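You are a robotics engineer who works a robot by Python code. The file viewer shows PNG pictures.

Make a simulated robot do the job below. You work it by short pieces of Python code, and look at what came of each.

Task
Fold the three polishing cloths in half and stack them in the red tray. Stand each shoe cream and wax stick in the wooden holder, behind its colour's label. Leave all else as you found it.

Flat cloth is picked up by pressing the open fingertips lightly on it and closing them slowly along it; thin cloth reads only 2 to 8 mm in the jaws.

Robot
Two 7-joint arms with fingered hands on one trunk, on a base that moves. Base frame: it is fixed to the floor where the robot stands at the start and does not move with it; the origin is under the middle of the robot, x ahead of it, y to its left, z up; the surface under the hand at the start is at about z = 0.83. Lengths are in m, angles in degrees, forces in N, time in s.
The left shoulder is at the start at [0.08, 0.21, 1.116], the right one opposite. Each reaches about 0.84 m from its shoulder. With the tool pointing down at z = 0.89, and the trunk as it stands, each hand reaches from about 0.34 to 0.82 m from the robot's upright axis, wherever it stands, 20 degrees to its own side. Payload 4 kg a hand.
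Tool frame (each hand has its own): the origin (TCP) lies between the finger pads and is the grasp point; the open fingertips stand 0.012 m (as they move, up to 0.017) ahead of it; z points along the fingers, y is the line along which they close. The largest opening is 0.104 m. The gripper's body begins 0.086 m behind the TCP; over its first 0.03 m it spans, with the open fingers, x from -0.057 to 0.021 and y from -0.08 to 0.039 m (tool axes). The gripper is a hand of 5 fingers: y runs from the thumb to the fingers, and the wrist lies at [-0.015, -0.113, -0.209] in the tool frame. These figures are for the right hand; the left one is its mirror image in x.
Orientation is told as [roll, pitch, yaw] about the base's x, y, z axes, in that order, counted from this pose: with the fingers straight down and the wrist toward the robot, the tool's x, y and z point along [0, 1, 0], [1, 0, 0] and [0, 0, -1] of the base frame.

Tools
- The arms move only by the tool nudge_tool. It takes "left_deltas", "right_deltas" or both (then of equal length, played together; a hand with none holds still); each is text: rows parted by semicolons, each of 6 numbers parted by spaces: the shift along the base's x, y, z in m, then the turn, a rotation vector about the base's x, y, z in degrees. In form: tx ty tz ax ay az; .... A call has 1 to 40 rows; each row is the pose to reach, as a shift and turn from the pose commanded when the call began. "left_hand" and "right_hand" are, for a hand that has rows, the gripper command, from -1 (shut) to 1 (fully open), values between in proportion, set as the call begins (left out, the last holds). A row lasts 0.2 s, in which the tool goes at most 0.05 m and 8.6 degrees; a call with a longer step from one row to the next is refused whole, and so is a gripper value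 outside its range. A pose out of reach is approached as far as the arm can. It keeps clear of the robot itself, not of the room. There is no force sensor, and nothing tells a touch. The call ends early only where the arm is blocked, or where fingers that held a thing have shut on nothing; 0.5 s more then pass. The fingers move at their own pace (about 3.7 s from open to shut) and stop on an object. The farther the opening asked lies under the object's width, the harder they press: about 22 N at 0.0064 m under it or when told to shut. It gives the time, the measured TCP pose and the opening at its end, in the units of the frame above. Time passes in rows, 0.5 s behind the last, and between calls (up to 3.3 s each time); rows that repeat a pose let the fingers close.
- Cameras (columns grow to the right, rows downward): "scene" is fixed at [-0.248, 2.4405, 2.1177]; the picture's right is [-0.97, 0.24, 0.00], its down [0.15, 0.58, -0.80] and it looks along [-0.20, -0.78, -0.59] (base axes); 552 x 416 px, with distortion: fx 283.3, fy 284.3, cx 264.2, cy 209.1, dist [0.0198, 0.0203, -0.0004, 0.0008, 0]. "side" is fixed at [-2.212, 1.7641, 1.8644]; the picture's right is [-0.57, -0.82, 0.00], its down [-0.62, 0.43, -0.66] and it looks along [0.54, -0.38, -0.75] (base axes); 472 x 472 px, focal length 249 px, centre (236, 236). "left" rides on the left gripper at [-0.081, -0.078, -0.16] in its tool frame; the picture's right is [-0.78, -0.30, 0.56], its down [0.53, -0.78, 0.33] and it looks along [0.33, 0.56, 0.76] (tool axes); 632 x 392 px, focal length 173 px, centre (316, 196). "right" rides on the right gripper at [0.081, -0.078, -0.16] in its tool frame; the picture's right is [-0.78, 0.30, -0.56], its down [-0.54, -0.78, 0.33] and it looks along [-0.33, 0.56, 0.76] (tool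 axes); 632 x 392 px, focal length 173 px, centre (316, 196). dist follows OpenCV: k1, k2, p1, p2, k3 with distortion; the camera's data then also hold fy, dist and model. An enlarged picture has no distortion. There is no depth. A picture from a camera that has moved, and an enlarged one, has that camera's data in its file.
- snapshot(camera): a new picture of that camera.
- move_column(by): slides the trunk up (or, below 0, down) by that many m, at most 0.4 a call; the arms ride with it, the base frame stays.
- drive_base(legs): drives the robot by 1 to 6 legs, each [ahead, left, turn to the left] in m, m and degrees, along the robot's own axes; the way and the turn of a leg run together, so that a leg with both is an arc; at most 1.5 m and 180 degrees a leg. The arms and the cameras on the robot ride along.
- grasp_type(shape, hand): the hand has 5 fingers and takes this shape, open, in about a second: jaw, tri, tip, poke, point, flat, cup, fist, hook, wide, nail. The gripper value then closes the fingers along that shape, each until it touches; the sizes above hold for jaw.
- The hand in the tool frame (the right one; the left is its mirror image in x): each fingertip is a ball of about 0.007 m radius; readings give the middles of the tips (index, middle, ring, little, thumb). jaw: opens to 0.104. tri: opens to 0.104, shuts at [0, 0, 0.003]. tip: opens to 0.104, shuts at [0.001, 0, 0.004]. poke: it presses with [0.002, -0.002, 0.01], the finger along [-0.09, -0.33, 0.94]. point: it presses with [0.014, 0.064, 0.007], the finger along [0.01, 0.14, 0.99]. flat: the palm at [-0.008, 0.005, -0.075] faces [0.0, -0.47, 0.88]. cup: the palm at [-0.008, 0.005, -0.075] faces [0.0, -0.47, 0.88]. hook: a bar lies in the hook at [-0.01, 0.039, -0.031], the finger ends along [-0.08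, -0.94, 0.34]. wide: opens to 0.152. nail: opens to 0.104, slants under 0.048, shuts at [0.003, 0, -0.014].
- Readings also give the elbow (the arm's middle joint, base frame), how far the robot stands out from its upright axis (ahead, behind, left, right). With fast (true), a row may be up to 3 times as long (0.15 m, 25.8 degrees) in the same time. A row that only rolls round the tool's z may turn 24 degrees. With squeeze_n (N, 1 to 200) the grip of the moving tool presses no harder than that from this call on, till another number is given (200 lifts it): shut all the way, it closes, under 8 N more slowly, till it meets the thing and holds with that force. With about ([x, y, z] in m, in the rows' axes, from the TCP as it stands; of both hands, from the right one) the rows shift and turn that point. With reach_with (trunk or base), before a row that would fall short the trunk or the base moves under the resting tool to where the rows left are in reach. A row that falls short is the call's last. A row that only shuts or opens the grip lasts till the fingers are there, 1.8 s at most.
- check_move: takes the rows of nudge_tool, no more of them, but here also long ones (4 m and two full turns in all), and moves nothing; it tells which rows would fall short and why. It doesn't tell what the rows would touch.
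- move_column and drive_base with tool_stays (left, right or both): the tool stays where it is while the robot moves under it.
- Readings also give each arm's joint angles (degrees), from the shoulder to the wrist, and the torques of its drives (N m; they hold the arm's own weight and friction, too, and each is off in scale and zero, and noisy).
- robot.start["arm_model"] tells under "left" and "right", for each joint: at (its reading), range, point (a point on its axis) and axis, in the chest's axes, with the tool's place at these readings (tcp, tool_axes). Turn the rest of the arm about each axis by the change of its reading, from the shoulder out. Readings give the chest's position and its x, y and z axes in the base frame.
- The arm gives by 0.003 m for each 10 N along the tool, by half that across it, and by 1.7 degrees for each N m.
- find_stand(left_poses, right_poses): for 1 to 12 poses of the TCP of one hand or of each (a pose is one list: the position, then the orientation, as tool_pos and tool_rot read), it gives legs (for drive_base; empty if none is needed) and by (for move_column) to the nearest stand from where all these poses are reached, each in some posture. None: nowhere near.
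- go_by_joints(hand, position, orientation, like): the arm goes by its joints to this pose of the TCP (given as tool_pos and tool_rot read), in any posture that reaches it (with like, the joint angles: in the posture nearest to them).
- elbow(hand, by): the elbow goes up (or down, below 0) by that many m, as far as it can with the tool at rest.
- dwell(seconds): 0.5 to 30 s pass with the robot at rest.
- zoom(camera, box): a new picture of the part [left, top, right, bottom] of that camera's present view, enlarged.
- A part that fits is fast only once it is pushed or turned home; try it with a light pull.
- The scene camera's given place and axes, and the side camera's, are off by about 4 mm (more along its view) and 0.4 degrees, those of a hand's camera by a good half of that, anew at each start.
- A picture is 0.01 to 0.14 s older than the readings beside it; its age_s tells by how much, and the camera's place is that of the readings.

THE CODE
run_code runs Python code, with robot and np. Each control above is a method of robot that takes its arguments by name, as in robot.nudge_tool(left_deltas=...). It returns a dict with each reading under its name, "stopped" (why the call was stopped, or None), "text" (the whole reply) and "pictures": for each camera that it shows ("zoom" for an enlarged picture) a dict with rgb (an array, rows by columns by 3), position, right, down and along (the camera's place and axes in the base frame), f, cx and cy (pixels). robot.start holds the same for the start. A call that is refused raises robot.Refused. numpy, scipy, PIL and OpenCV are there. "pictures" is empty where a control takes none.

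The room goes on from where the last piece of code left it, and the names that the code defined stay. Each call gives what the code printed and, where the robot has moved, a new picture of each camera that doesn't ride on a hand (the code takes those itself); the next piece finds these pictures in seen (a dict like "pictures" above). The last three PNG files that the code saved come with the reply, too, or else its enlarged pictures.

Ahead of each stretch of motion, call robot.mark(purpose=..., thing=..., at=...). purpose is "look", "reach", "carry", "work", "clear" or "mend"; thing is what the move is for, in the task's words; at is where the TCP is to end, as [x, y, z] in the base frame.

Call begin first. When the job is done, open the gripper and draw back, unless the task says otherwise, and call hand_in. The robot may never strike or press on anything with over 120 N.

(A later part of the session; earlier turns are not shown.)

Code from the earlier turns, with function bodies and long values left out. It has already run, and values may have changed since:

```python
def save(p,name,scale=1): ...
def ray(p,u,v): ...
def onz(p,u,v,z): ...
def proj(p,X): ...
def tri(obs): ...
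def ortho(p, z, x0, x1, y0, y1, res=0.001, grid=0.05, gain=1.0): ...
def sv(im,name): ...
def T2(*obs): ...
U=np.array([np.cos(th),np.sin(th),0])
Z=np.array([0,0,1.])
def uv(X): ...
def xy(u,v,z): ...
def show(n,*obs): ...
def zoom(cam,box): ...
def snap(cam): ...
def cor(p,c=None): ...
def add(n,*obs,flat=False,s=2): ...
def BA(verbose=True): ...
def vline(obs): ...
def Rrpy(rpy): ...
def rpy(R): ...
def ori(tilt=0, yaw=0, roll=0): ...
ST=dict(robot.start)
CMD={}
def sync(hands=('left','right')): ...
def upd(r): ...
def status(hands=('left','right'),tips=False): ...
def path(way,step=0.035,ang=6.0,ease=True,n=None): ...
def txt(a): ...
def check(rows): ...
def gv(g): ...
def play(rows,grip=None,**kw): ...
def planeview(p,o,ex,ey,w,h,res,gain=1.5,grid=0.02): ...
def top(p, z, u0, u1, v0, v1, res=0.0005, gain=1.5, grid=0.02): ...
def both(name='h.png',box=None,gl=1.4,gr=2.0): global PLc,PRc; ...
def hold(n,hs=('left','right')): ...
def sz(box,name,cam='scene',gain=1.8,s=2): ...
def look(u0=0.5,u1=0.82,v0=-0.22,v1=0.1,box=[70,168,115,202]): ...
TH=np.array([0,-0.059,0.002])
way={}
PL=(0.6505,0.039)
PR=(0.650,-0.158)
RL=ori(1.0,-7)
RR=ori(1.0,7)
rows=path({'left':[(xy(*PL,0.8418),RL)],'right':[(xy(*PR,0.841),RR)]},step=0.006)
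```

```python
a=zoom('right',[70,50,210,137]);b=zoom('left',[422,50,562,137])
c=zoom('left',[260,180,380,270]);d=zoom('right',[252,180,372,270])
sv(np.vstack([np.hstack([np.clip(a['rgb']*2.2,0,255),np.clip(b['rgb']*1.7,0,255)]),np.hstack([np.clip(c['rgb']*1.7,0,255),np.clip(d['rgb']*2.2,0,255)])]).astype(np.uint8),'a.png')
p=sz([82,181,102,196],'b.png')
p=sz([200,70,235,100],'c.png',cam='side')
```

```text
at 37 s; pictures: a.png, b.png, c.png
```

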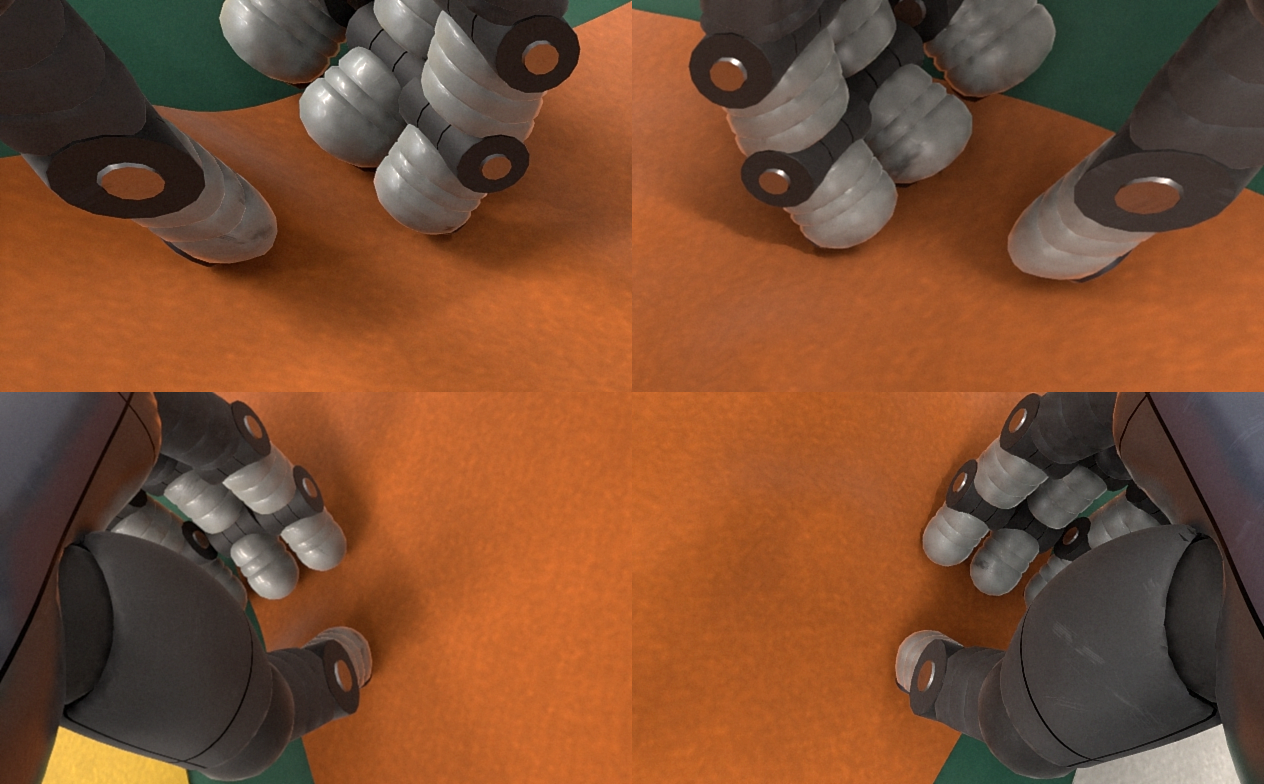

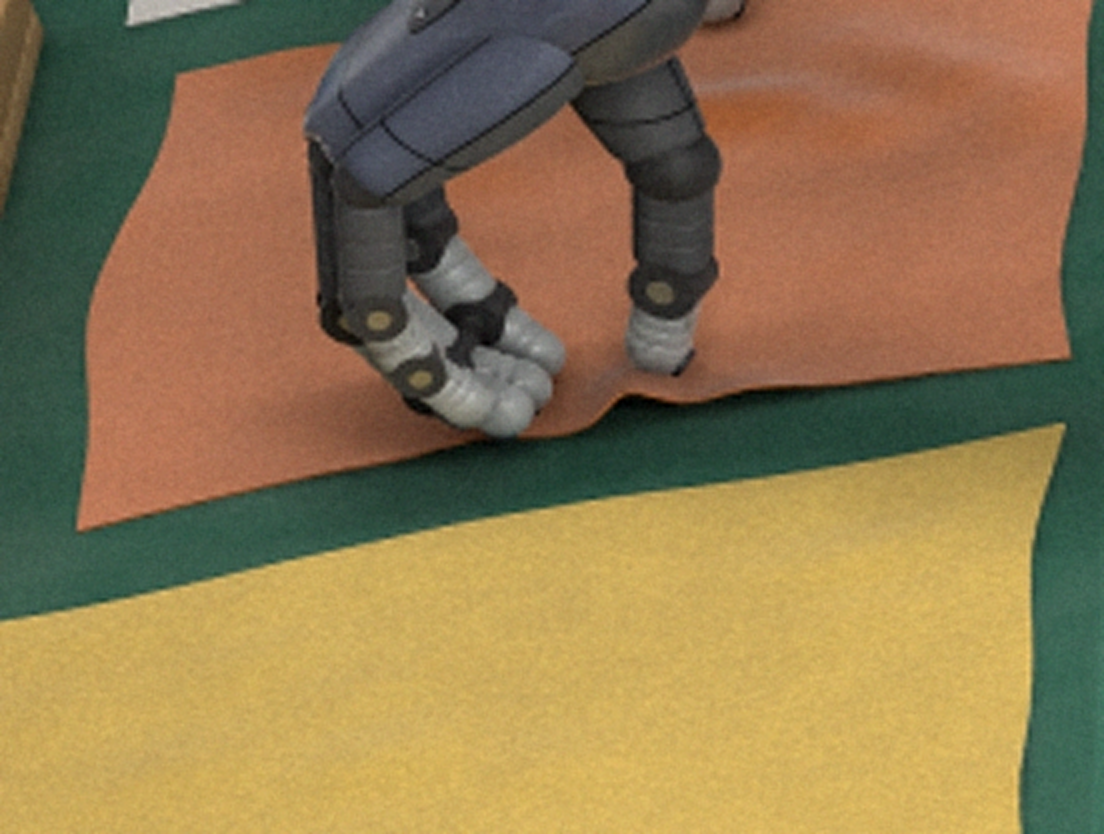

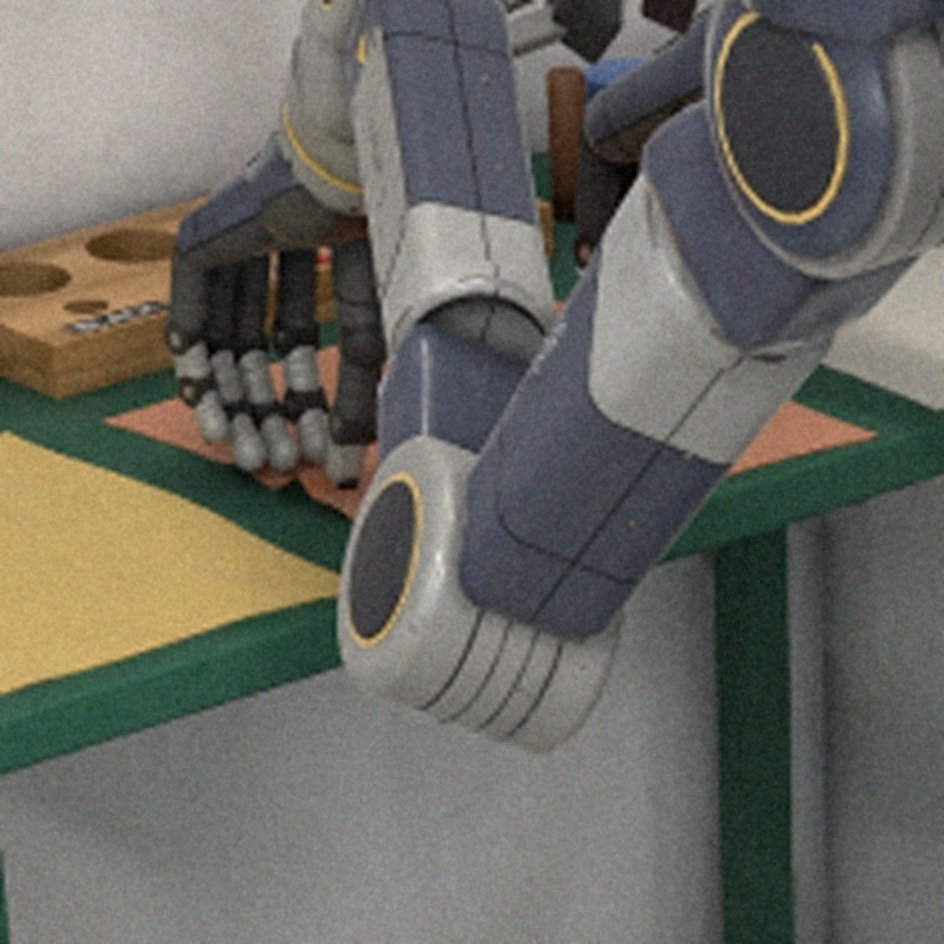

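```python
robot.mark(purpose='mend',thing='orange polishing cloth: reset the pinch',at=list(map(float,xy(0.658,0.04,0.85))))
RL=ori(1.8,-7);RR=ori(1.8,7)
rows=path({'left':[(xy(0.651,0.039,0.853),RL),(xy(0.659,0.037,0.855),RL)],'right':[(xy(0.65,-0.158,0.853),RR),(xy(0.654,-0.158,0.855),RR)]},step=[0.011,0.003],ease=False)
play(rows,{'left':0.039,'right':0.039},squeeze_n=10);status(tips=True)
look(box=[78,174,108,197])
```

```text
t 38.6 stopped None base [0.0019, 0.0001, 0.2] uv [ 0.0019 -0.0002] chest z 1.1159 out [0.74, 0.27, 0.33, 0.28]
  left uvz [0.6595 0.0366 0.853 ] cmd [0.659 0.037 0.855] rot [-0.1, -1.7, 1.0] gap 0.0393 elbow [0.3276 0.2185 0.911 ] q [10.8, 50.2, -33.4, 74.5, 11.7, -81.1, 23.9]
    tips [[-0.0052, 0.0274, 0.0045], [0.0108, 0.0256, 0.0044], [0.0265, 0.0278, 0.0006], [0.0417, 0.0288, -0.0116], [-0.0001, -0.0283, 0.0036]]
    tip low z [0.8423 0.8423 0.8462 0.8584 0.8416] tq [0.32, 11.79, 1.99, 4.34, -0.47, 0.67, -0.01]
  right uvz [ 0.6543 -0.1587  0.852 ] cmd [ 0.654 -0.158  0.855] rot [0.1, -1.6, 15.2] gap 0.0381 elbow [ 0.2734 -0.2172  0.914 ] q [-8.9, 51.6, -5.1, 63.7, 5.2, -76.4, -1.1]
    tips [[0.0059, 0.0265, 0.004], [-0.0111, 0.0263, 0.004], [-0.0279, 0.0279, 0.0002], [-0.0425, 0.0297, -0.012], [-0.0006, -0.0283, 0.0033]]
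    tip low z [0.8418 0.8417 0.8455 0.8578 0.8409] tq [-1.32, 15.41, 0.07, 5.15, -0.09, 0.93, 0.08]
at 39 s; pictures: scene, side, a.png, c.png, b.png
```

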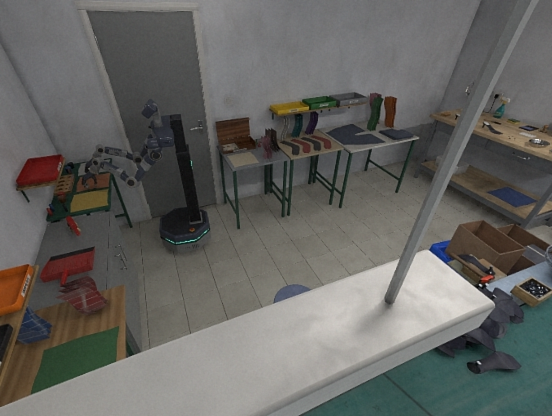

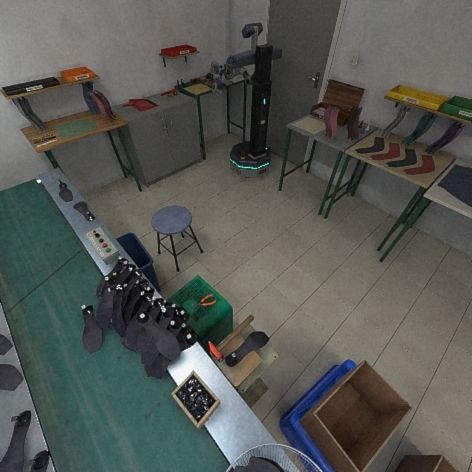

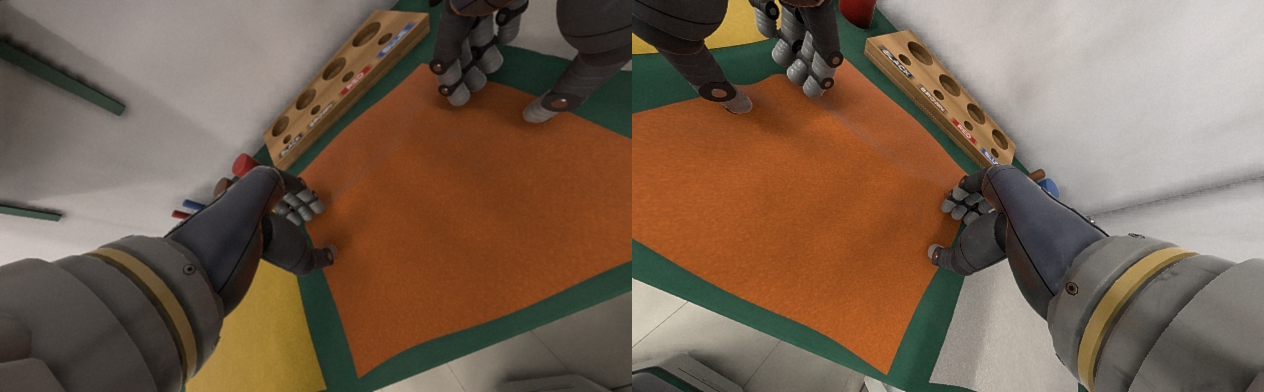

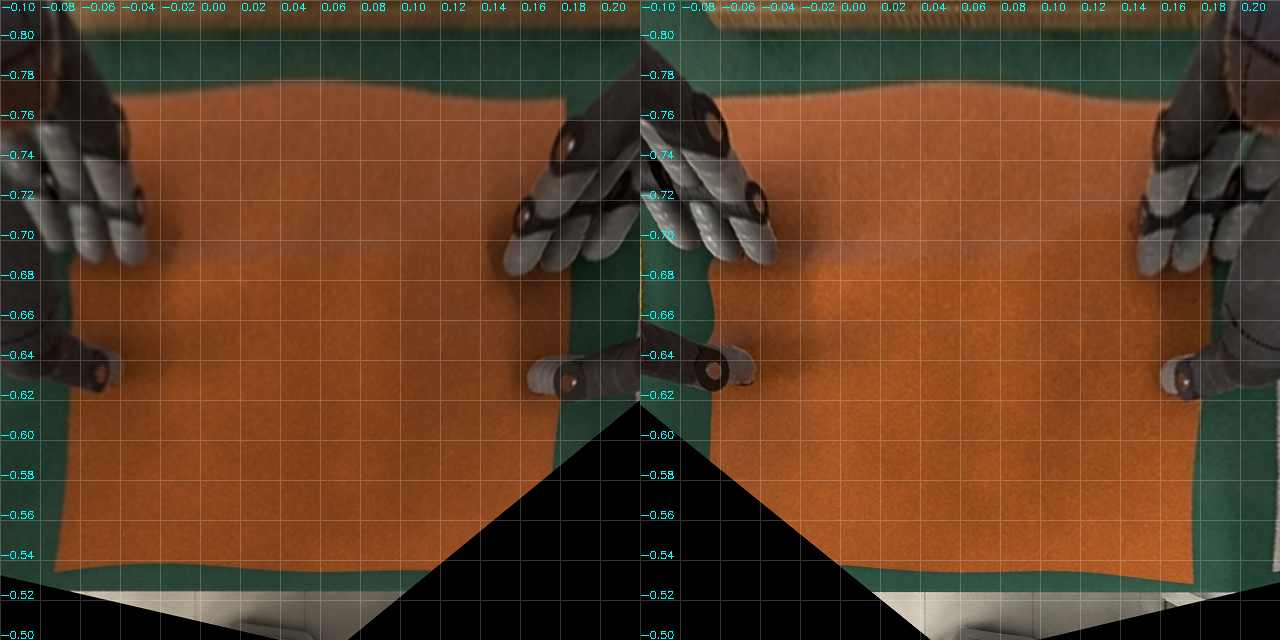

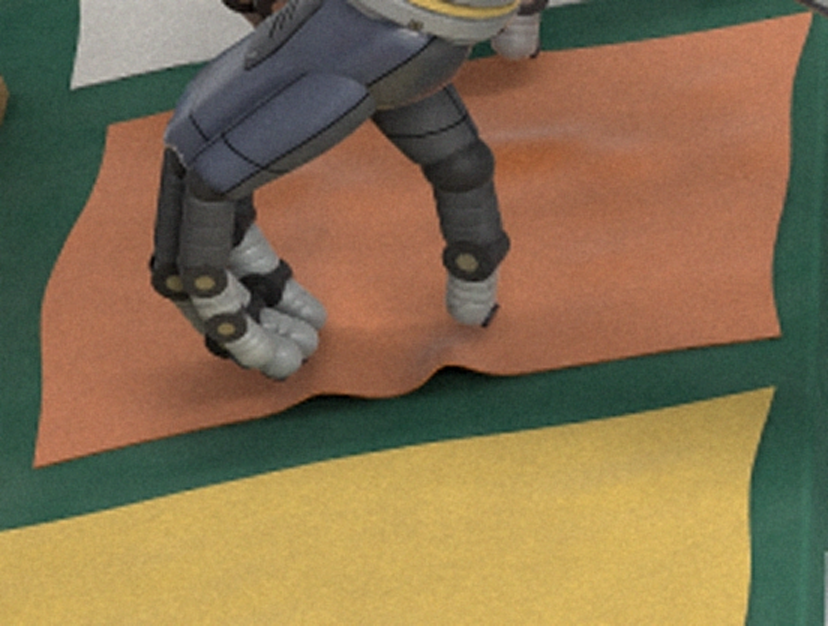

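```python
robot.mark(purpose='work',thing='orange polishing cloth: pinch its middle line to fold it',at=list(map(float,xy(0.675,0.037,0.842))))
rows=path({'left':[(xy(0.663,0.037,0.8418),RL)],'right':[(xy(0.661,-0.158,0.8412),RR)]},step=0.006)
play(rows);status(tips=False)
rows={h:np.array([np.r_[U*0.003*k,0,0,0] for k in (1,2,3,4)]) for h in ('left','right')}
play(rows,{'left':0.018,'right':0.018});status(tips=True)
look(box=[78,174,108,197])
def tipsview(name='a.png'):
    a=zoom('right',[50,30,230,142]);b=zoom('left',[402,30,582,142])
    c=zoom('left',[250,170,390,280]);d=zoom('right',[242,170,382,280])
    sv(np.vstack([np.hstack([np.clip(a['rgb']*2.2,0,255),np.clip(b['rgb']*1.7,0,255)]),np.hstack([np.clip(c['rgb']*1.7,0,255),np.clip(d['rgb']*2.2,0,255)])]).astype(np.uint8),name)
tipsview('t.png')
```

```text
t 40.1 stopped None base [0.0019, 0.0001, 0.2] uv [ 0.0019 -0.0002] chest z 1.116 out [0.74, 0.27, 0.33, 0.28]
  left uvz [0.6631 0.0368 0.8434] cmd [0.663  0.037  0.8418] rot [-0.1, -1.7, 1.0] gap 0.0399 elbow [0.3265 0.2177 0.91  ] q [10.6, 49.8, -33.4, 72.5, 11.5, -79.0, 23.7]
  right uvz [ 0.6603 -0.1583  0.8425] cmd [ 0.661  -0.158   0.8412] rot [0.1, -1.6, 15.2] gap 0.0405 elbow [ 0.2744 -0.2173  0.916 ] q [-9.0, 52.1, -5.1, 60.6, 5.3, -73.9, -1.3]
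!! t: 41.9
left_tool_pos: [0.6648, 0.1309, 0.8412]
left_tool_rot: [-0.1, -1.8, 1.0]
left_finger_gap: 0.0144
left_shape: jaw
left_fingertips: [[-0.0057, 0.0104, 0.002], [0.0107, 0.013, 0.0024], [0.0265, 0.0112, 0.0009], [0.0425, 0.012, -0.0131], [-0.0012, -0.0039, -0.0002]]
left_joint angles: [10.0, 51.2, -32.9, 69.4, 11.9, -77.2, 23.1]
left_joint torques: [0.48, 10.93, 1.79, 3.71, -0.33, 0.13, -0.02]
left_elbow: [0.298, 0.26, 0.915]
right_tool_pos: [0.6895, -0.0624, 0.8412]
right_tool_rot: [0.1, -1.6, 15.2]
right_finger_gap: 0.0144
right_shape: jaw
right_fingertips: [[0.0071, 0.0079, 0.0015], [-0
t 41.9 stopped stopped in row 4 (right hand): the held thing left the tool; the commanded pose is now the measured one base [0.002, 0.0001, 0.2] uv [ 0.002  -0.0002] chest z 1.1158 out [0.74, 0.27, 0.33, 0.28]
  left uvz [0.6765 0.0371 0.8412] cmd [0.675  0.037  0.8418] rot [-0.1, -1.8, 1.0] gap 0.0144 elbow [0.3313 0.216  0.915 ] q [10.0, 51.2, -32.9, 69.4, 11.9, -77.2, 23.1]
    tips [[-0.0057, 0.0104, 0.002], [0.0107, 0.013, 0.0024], [0.0265, 0.0112, 0.0009], [0.0425, 0.012, -0.0131], [-0.0012, -0.0039, -0.0002]]
    tip low z [0.8325 0.8322 0.8336 0.8476 0.8343] tq [0.48, 10.93, 1.79, 3.71, -0.33, 0.13, -0.02]
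  right uvz [ 0.6741 -0.1578  0.8412] cmd [ 0.673  -0.158   0.8412] rot [0.1, -1.6, 15.2] gap 0.0144 elbow [ 0.2816 -0.2163  0.925 ] q [-9.2, 54.3, -5.1, 56.6, 5.4, -71.9, -1.5]
    tips [[0.0071, 0.0079, 0.0015], [-0.0108, 0.0119, 0.0016], [-0.0273, 0.0077, 0.0008], [-0.0437, 0.0099, -0.0139], [0.0006, -0.0061, 0.0003]]
    tip low z [0.8329 0.8329 0.8336 0.8483 0.8337] tq [-0.38, 14.98, 0.14, 5.04, -0.02, 0.89, -0.01]
at 43 s; pictures: scene, side, c.png, b.png, t.png
```

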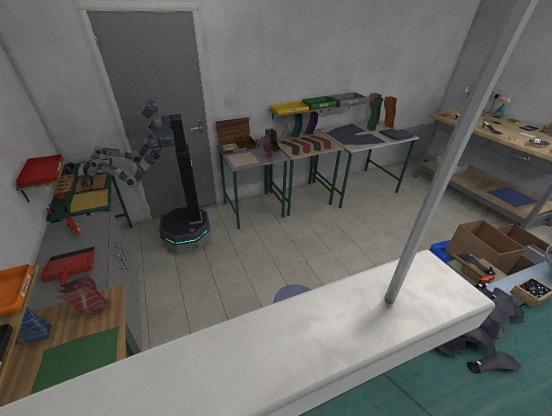

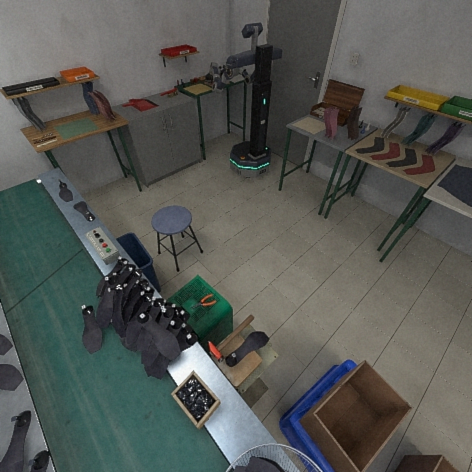

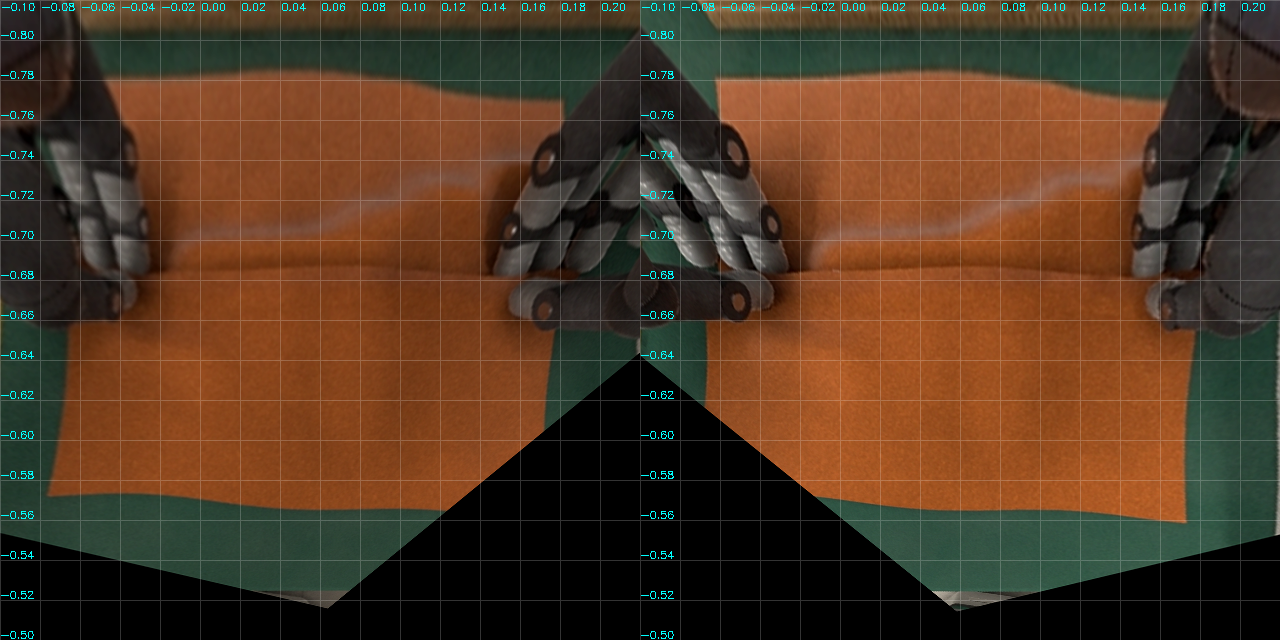

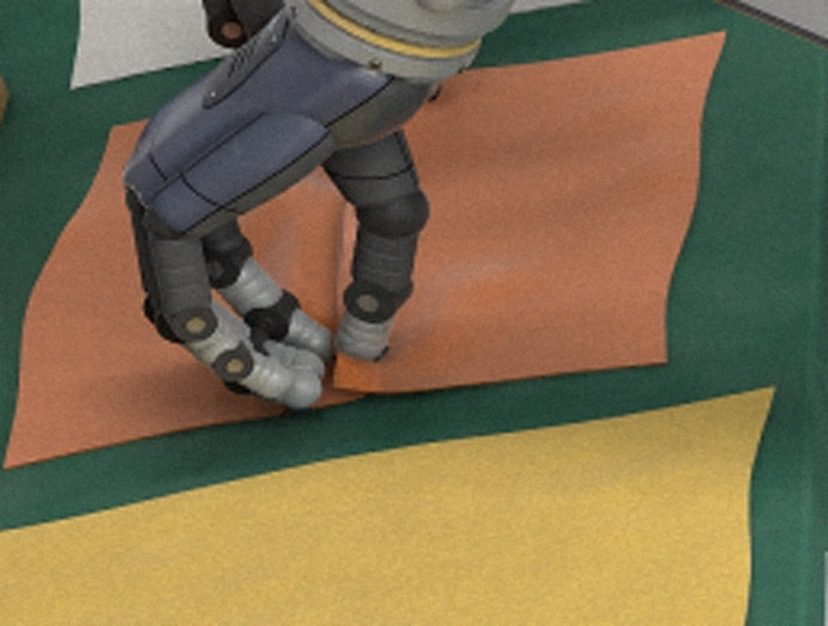

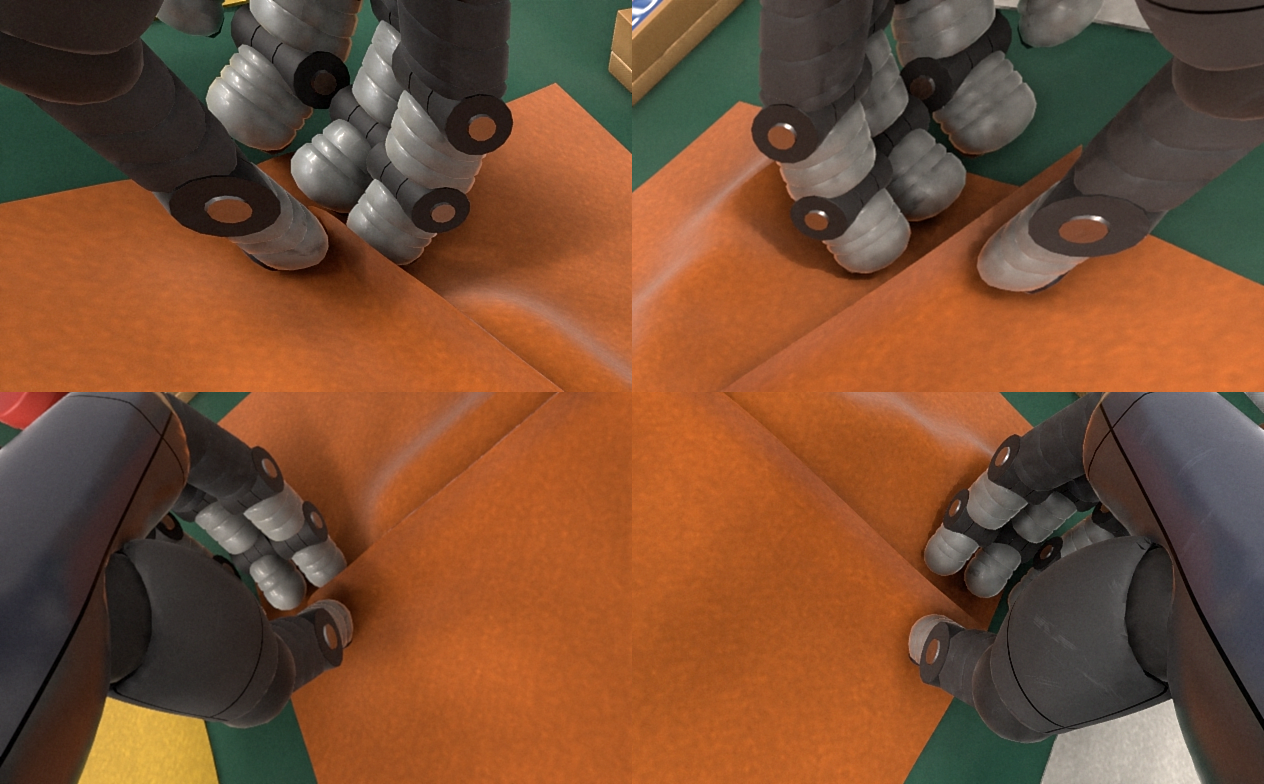

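```python
sync()
a=zoom('right',[50,30,230,142]);b=zoom('left',[402,30,582,142]);s=zoom('scene',[78,174,108,197])
X,e=tri([(cor(a),260,163),(cor(s),335/1.5,387/1.5)]);print(uv(X),e)
X,e=tri([(cor(a),555,84),(cor(s),5/1.5,468/1.5)]);print('FL',uv(X),e)
for z in (0.835,0.84,0.845,0.85): print(z,uv(onz(cor(b),1082-632,145,z)),uv(onz(cor(a),260,163,z)))
s2=zoom('scene',[80,183,100,196])
sv(planeview(s2,xy(0,0.064,0),-U,-Z,(-0.79,-0.55),(-0.89,-0.81),0.0002,gain=1.8,grid=0.01),'a.png')
status(tips=True)
```

```text
[0.6786 0.057  0.8342] [array([-4.7,  3.4]), array([-2.9, -0.6])]
FL [0.7817 0.0631 0.8292] [array([-0.2,  0.1]), array([-0.2, -0.1])]
0.835 [ 0.6752 -0.1882  0.835 ] [0.6797 0.0569 0.835 ]
0.84 [ 0.6725 -0.1836  0.84  ] [0.6767 0.0525 0.84  ]
0.845 [ 0.6697 -0.1789  0.845 ] [0.6737 0.0481 0.845 ]
0.85 [ 0.6669 -0.1743  0.85  ] [0.6707 0.0437 0.85  ]
t 41.9 stopped stopped in row 4 (right hand): the held thing left the tool; the commanded pose is now the measured one base [0.002, 0.0001, 0.2] uv [ 0.002  -0.0002] chest z 1.1158 out [0.74, 0.27, 0.33, 0.28]
  left uvz [0.6765 0.0371 0.8412] cmd [0.6765 0.0371 0.8412] rot [-0.1, -1.8, 1.0] gap 0.0144 elbow [0.3313 0.216  0.915 ] q [10.0, 51.2, -32.9, 69.4, 11.9, -77.2, 23.1]
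    tips [[-0.0057, 0.0104, 0.002], [0.0107, 0.013, 0.0024], [0.0265, 0.0112, 0.0009], [0.0425, 0.012, -0.0131], [-0.0012, -0.0039, -0.0002]]
    tip low z [0.8325 0.8322 0.8336 0.8476 0.8343] tq [0.48, 10.93, 1.79, 3.71, -0.33, 0.13, -0.02]
  right uvz [ 0.6741 -0.1578  0.8412] cmd [ 0.6741 -0.1578  0.8412] rot [0.1, -1.6, 15.2] gap 0.0144 elbow [ 0.2816 -0.2163  0.925 ] q [-9.2, 54.3, -5.1, 56.6, 5.4, -71.9, -1.5]
    tips [[0.0071, 0.0079, 0.0015], [-0.0108, 0.0119, 0.0016], [-0.0273, 0.0077, 0.0008], [-0.0437, 0.0099, -0.0139], [0.0006, -0.0061, 0.0003]]
    tip low z [0.8329 0.8329 0.8336 0.8483 0.8337] tq [-0.38, 14.98, 0.14, 5.04, -0.02, 0.89, -0.01]
at 43 s; pictures: a.png
```

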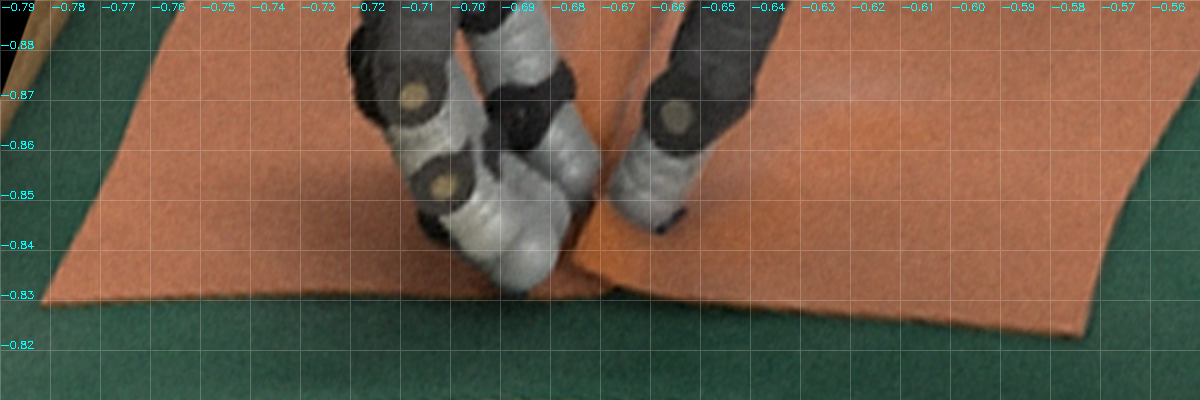

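```python
play(hold(3),{'left':0,'right':0},squeeze_n=10);status(tips=True)
if ST['stopped']: sync()
tipsview('t.png')
sz([78,174,108,197],'b.png',s=1.5)
```

```text
t 44.2 stopped None base [0.0019, 0.0001, 0.2] uv [ 0.0019 -0.0002] chest z 1.1159 out [0.74, 0.27, 0.33, 0.28]
  left uvz [0.6758 0.0368 0.8416] cmd [0.6765 0.0371 0.8412] rot [-0.1, -1.8, 1.0] gap 0.0078 elbow [0.3311 0.215  0.915 ] q [10.0, 51.2, -32.9, 69.3, 11.9, -77.2, 23.1]
    tips [[-0.0051, 0.0078, 0.0031], [0.0105, 0.0091, 0.0025], [0.0275, 0.0062, 0.0011], [0.0425, 0.0077, -0.0131], [-0.0014, -0.005, 0.0011]]
    tip low z [0.8318 0.8324 0.8336 0.8479 0.8333] tq [0.49, 10.91, 2.01, 3.5, -0.34, 0.18, -0.05]
  right uvz [ 0.673  -0.1584  0.8428] cmd [ 0.6741 -0.1578  0.8412] rot [0.1, -1.5, 15.2] gap 0.0 elbow [ 0.2826 -0.2164  0.925 ] q [-9.1, 54.4, -5.0, 56.5, 5.5, -72.2, -1.5]
    tips [[0.0063, 0.0055, 0.0045], [-0.0127, 0.0025, 0.0041], [-0.0281, -0.0007, 0.0009], [-0.0426, 0.0023, -0.0115], [-0.0007, -0.0078, 0.0036]]
    tip low z [0.8315 0.8317 0.8348 0.8473 0.832 ] tq [-0.53, 13.84, -0.19, 3.99, -0.11, 1.03, -0.05]
at 44 s; pictures: scene, side, t.png, b.png
```

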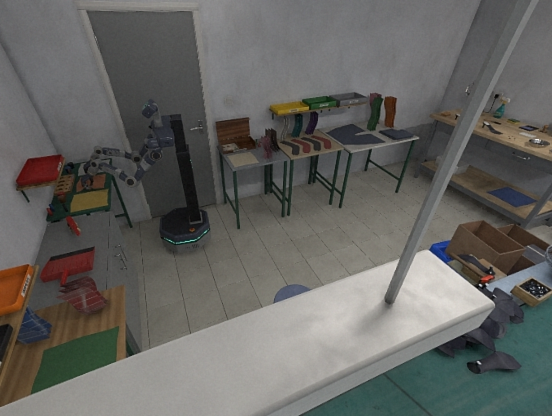

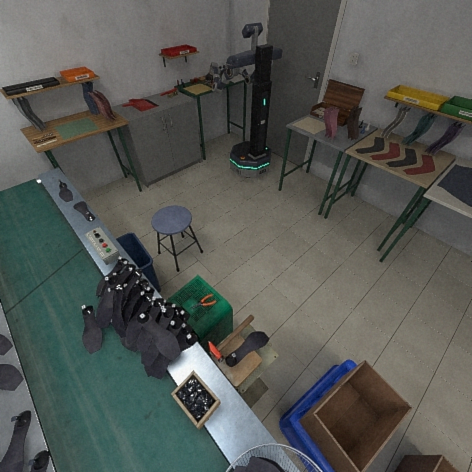

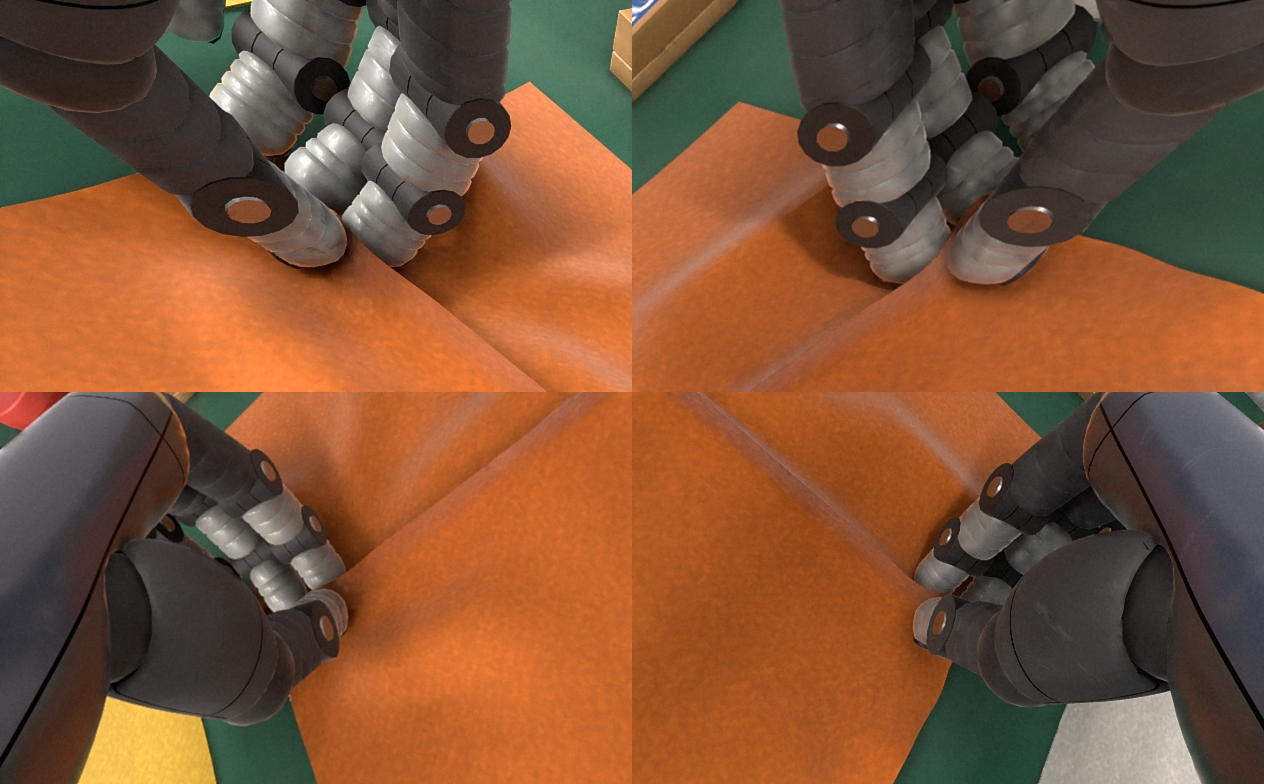

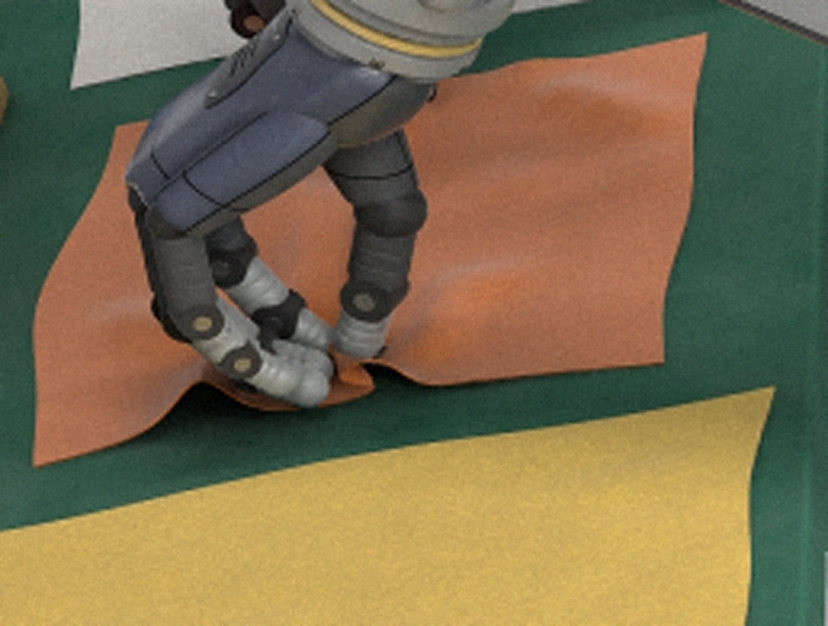

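```python
robot.mark(purpose='work',thing='orange polishing cloth: lift its middle so that it folds',at=list(map(float,xy(0.676,0.037,0.872))))
rows=path({h:[(CMD[h][0]+Z*0.03,CMD[h][1])] for h in ('left','right')},step=0.008)
play(rows);status(tips=True)
if ST['stopped']: sync()
both('a.png');tipsview('t.png')
sz([78,170,112,197],'b.png',s=1.5)
```

```text
t 45.7 stopped None base [0.0019, 0.0001, 0.2] uv [ 0.0019 -0.0002] chest z 1.1159 out [0.74, 0.27, 0.33, 0.28]
  left uvz [0.6758 0.0368 0.8703] cmd [0.6765 0.0371 0.8712] rot [-0.1, -1.7, 1.0] gap 0.0072 elbow [0.341  0.2136 0.926 ] q [9.6, 54.1, -31.9, 70.6, 12.9, -81.2, 22.8]
    tips [[-0.0051, 0.0078, 0.0031], [0.0116, 0.0078, 0.0033], [0.0267, 0.0058, 0.0009], [0.0428, 0.0069, -0.0133], [-0.0014, -0.005, 0.0011]]
    tip low z [0.8604 0.8602 0.8625 0.8767 0.8621] tq [0.34, 12.96, 2.1, 4.15, -0.33, 0.5, 0.02]
  right uvz [ 0.6735 -0.1584  0.8706] cmd [ 0.6741 -0.1578  0.8712] rot [0.1, -1.6, 15.2] gap 0.0 elbow [ 0.2907 -0.2166  0.935 ] q [-9.1, 56.9, -5.0, 57.9, 5.5, -75.9, -1.3]
    tips [[0.0063, 0.0055, 0.0045], [-0.0115, 0.0028, 0.0031], [-0.0281, -0.0007, 0.0009], [-0.0426, 0.0023, -0.0115], [-0.0004, -0.0073, 0.004]]
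    tip low z [0.8593 0.8606 0.8626 0.8751 0.8594] tq [-0.87, 15.53, -0.06, 5.25, -0.07, 1.02, -0.02]
at 46 s; pictures: scene, side, a.png, t.png, b.png
```

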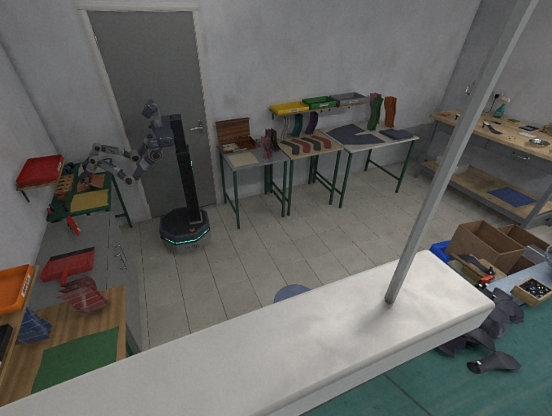

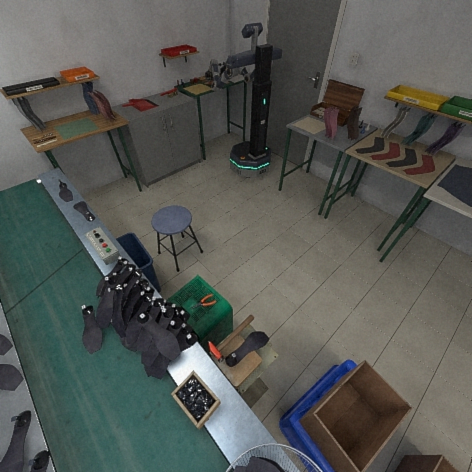

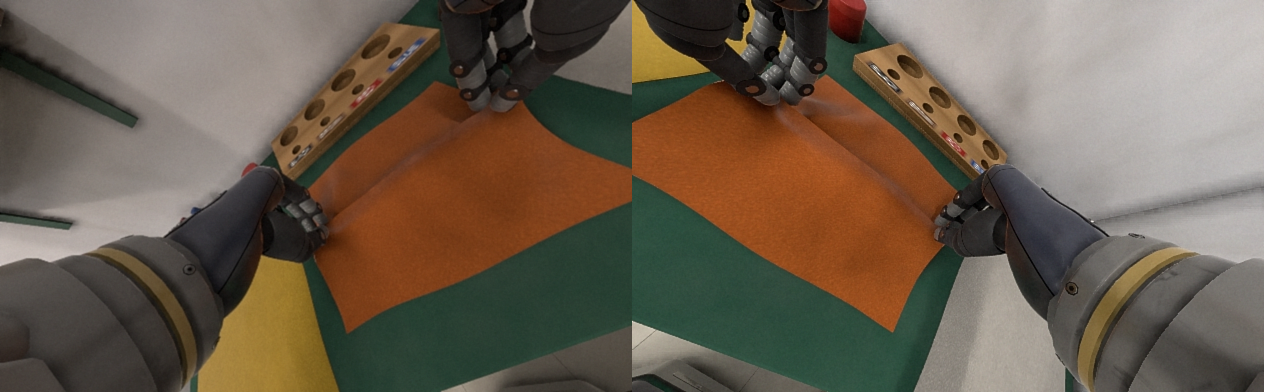

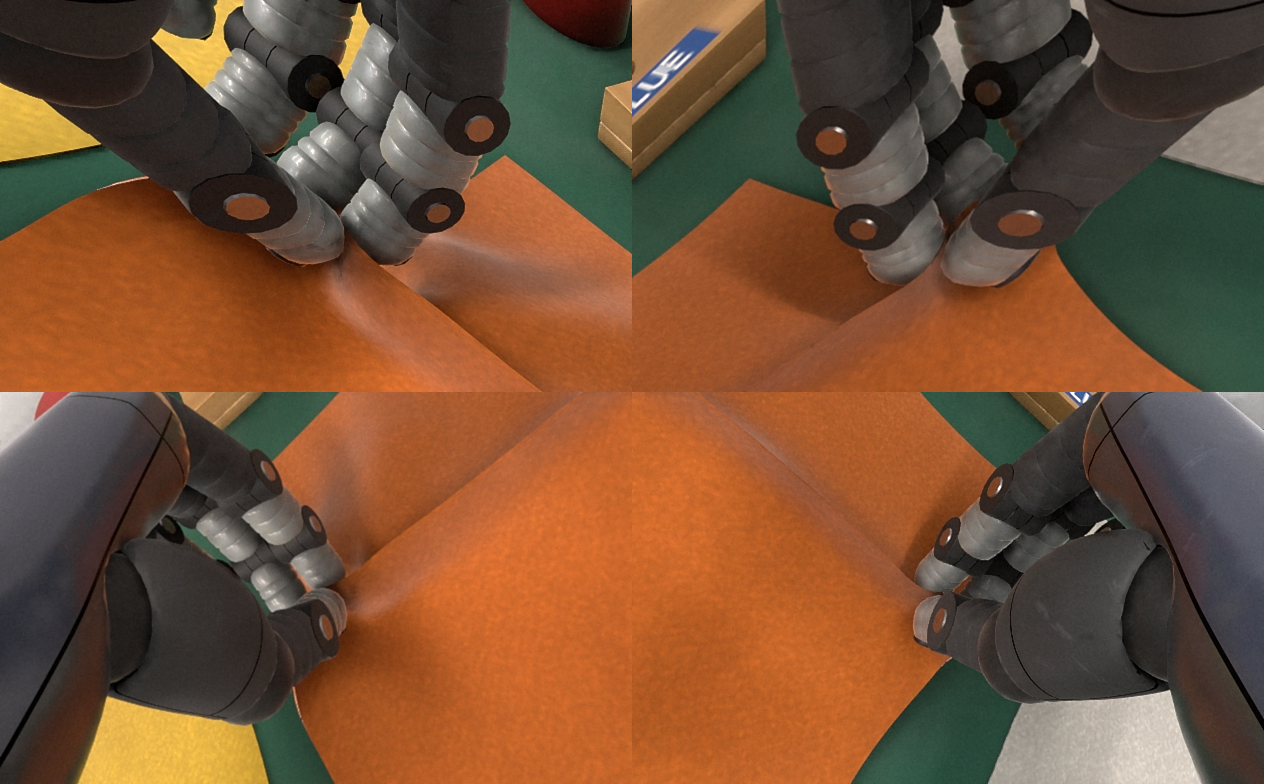

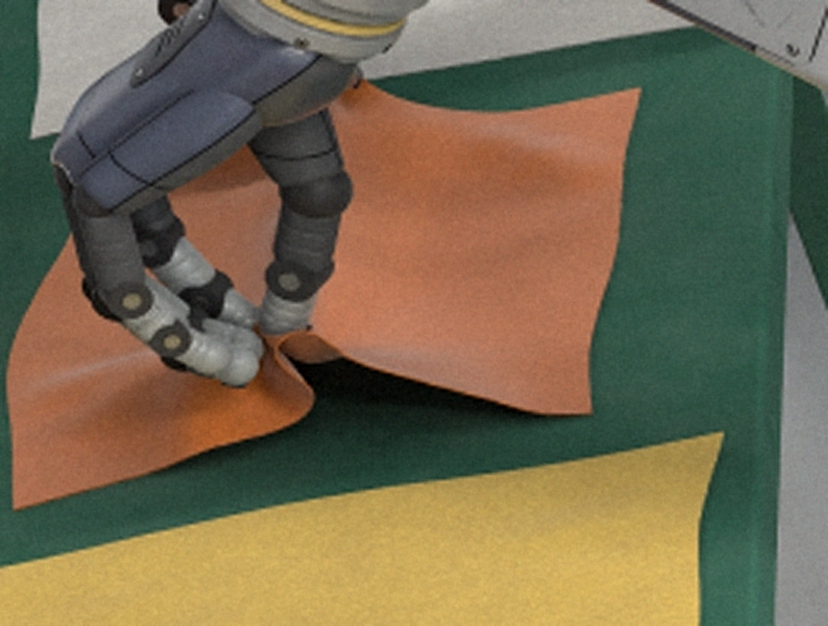

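```python
robot.mark(purpose='work',thing='orange polishing cloth: lift its middle so that it folds',at=list(map(float,xy(0.676,0.037,1.0))))
rows=path({h:[(CMD[h][0]+Z*0.13,CMD[h][1])] for h in ('left','right')},step=0.016)
play(rows);status(tips=False)
if ST['stopped']: sync()
both('a.png')
s=sz([66,155,112,200],'b.png',s=1.5)
d=sz([185,55,235,105],'c.png',cam='side',s=1.5)
```

```text
t 48.3 stopped None base [0.0019, 0.0001, 0.2] uv [ 0.0019 -0.0002] chest z 1.115 out [0.74, 0.27, 0.32, 0.28]
  left uvz [0.6764 0.0369 1.0004] cmd [0.6765 0.0371 1.0012] rot [0.0, -1.7, 1.0] gap 0.0072 elbow [0.3859 0.2023 1.    ] q [7.3, 70.8, -27.9, 68.2, 18.0, -95.3, 21.4]
  right uvz [ 0.6743 -0.1579  1.0008] cmd [ 0.6741 -0.1578  1.0012] rot [0.1, -1.6, 15.2] gap 0.0 elbow [ 0.3306 -0.2131  1.008 ] q [-9.5, 73.0, -4.4, 55.3, 6.1, -89.3, -0.8]
at 49 s; pictures: scene, side, a.png, b.png, c.png
```

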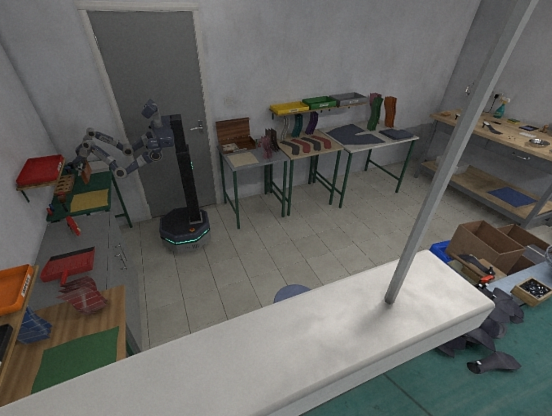

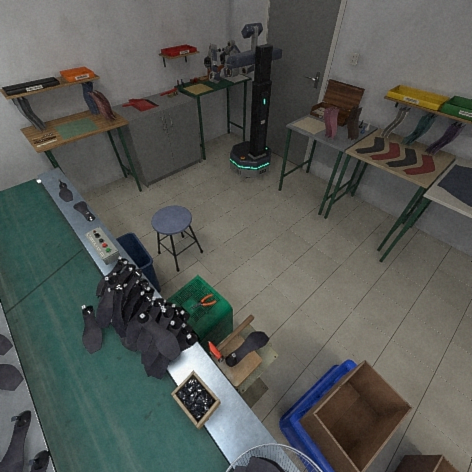

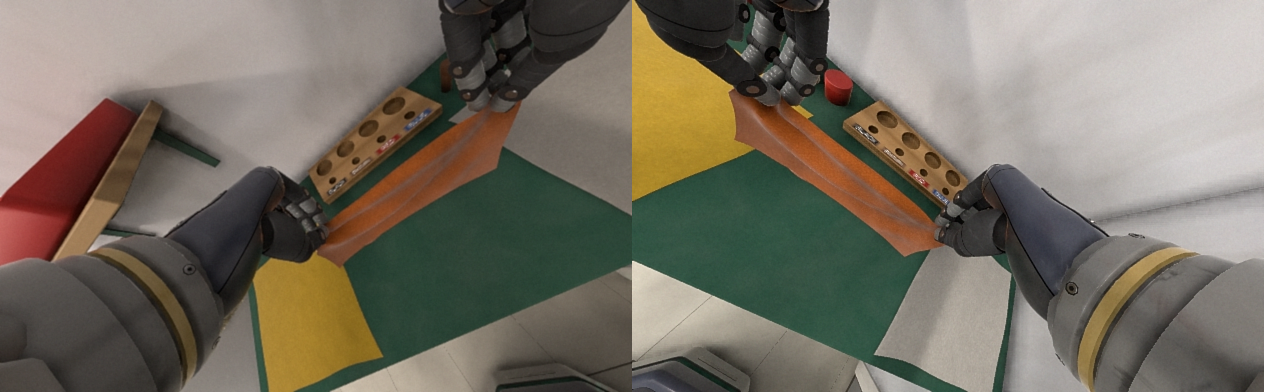

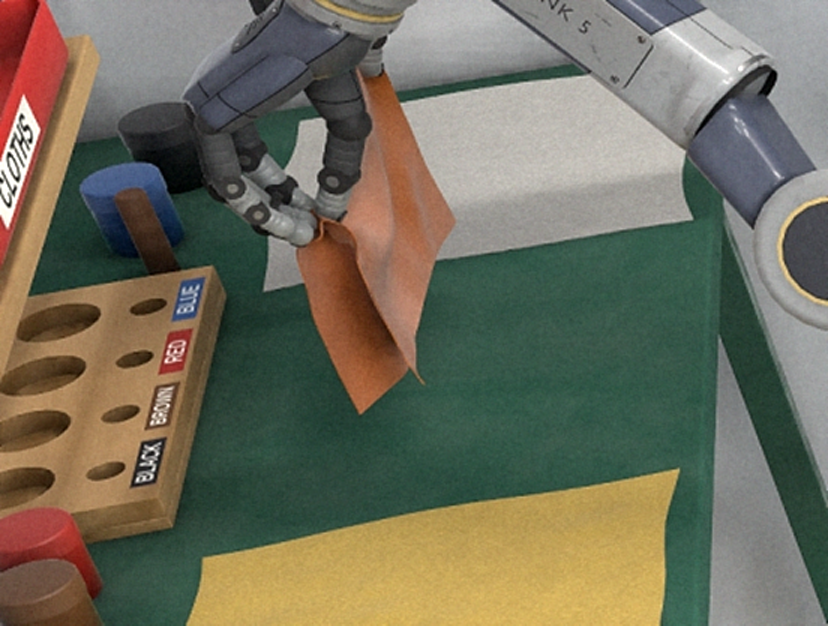

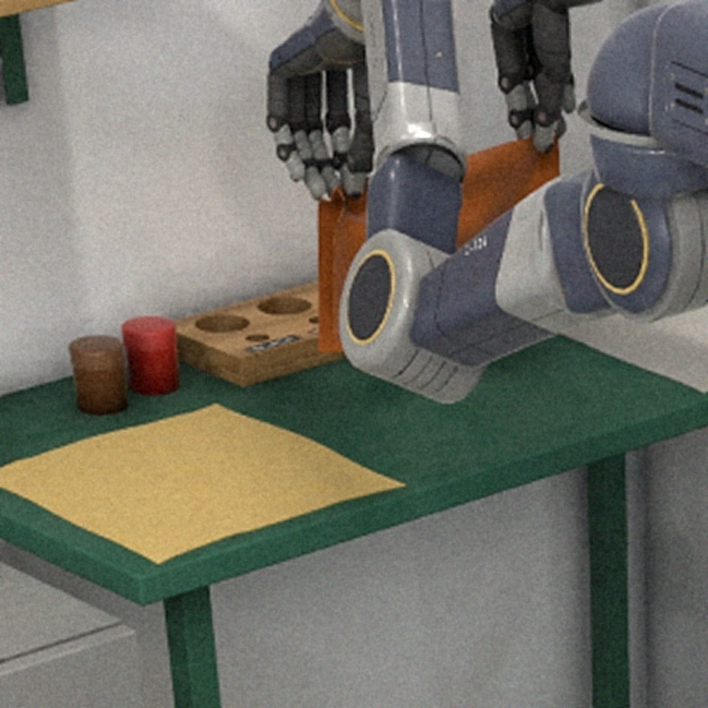

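```python
def tr(*obs):
    X,e=tri([(cor(p),u/k,v/k) for p,u,v,k in obs]);print(uv(X),np.array(e).ravel());return X
print('near-left');tr((s,424,385,1.5),(PLc,346,265,1),(PRc,735-632,141,1))
print('near-right');tr((s,456,220,1.5),(PLc,498,168,1),(PRc,903-632,255,1))
print('far-left');tr((s,361,414,1.5),(d,319,351,1.5))
print('apex left');tr((s,323,222,1.5),(d,335,193,1.5))
print(uv(onz(cor(s),361/1.5,414/1.5,0.87)),uv(onz(cor(s),361/1.5,414/1.5,0.88)))
sv(planeview(s,xy(0,0.062,0),-U,-Z,(-0.76,-0.58),(-1.04,-0.84),0.00025,gain=1.8,grid=0.01),'a.png')
```

```text
near-left
[0.654  0.074  0.8969] [-1.1 -1.1 -2.4  2.   4.9  3.7]
near-right
[ 0.6559 -0.1651  0.8826] [-0.5 -0.4 -1.8  0.6  0.3  1. ]
far-left
[0.6916 0.0691 0.8818] [ 0.   0.1  0.  -0.1]
apex left
[0.6735 0.0543 0.9959] [ 0.6  2.1  0.4 -1.7]
[0.6973 0.0461 0.87  ] [0.6925 0.0654 0.88  ]
at 49 s; pictures: a.png
```

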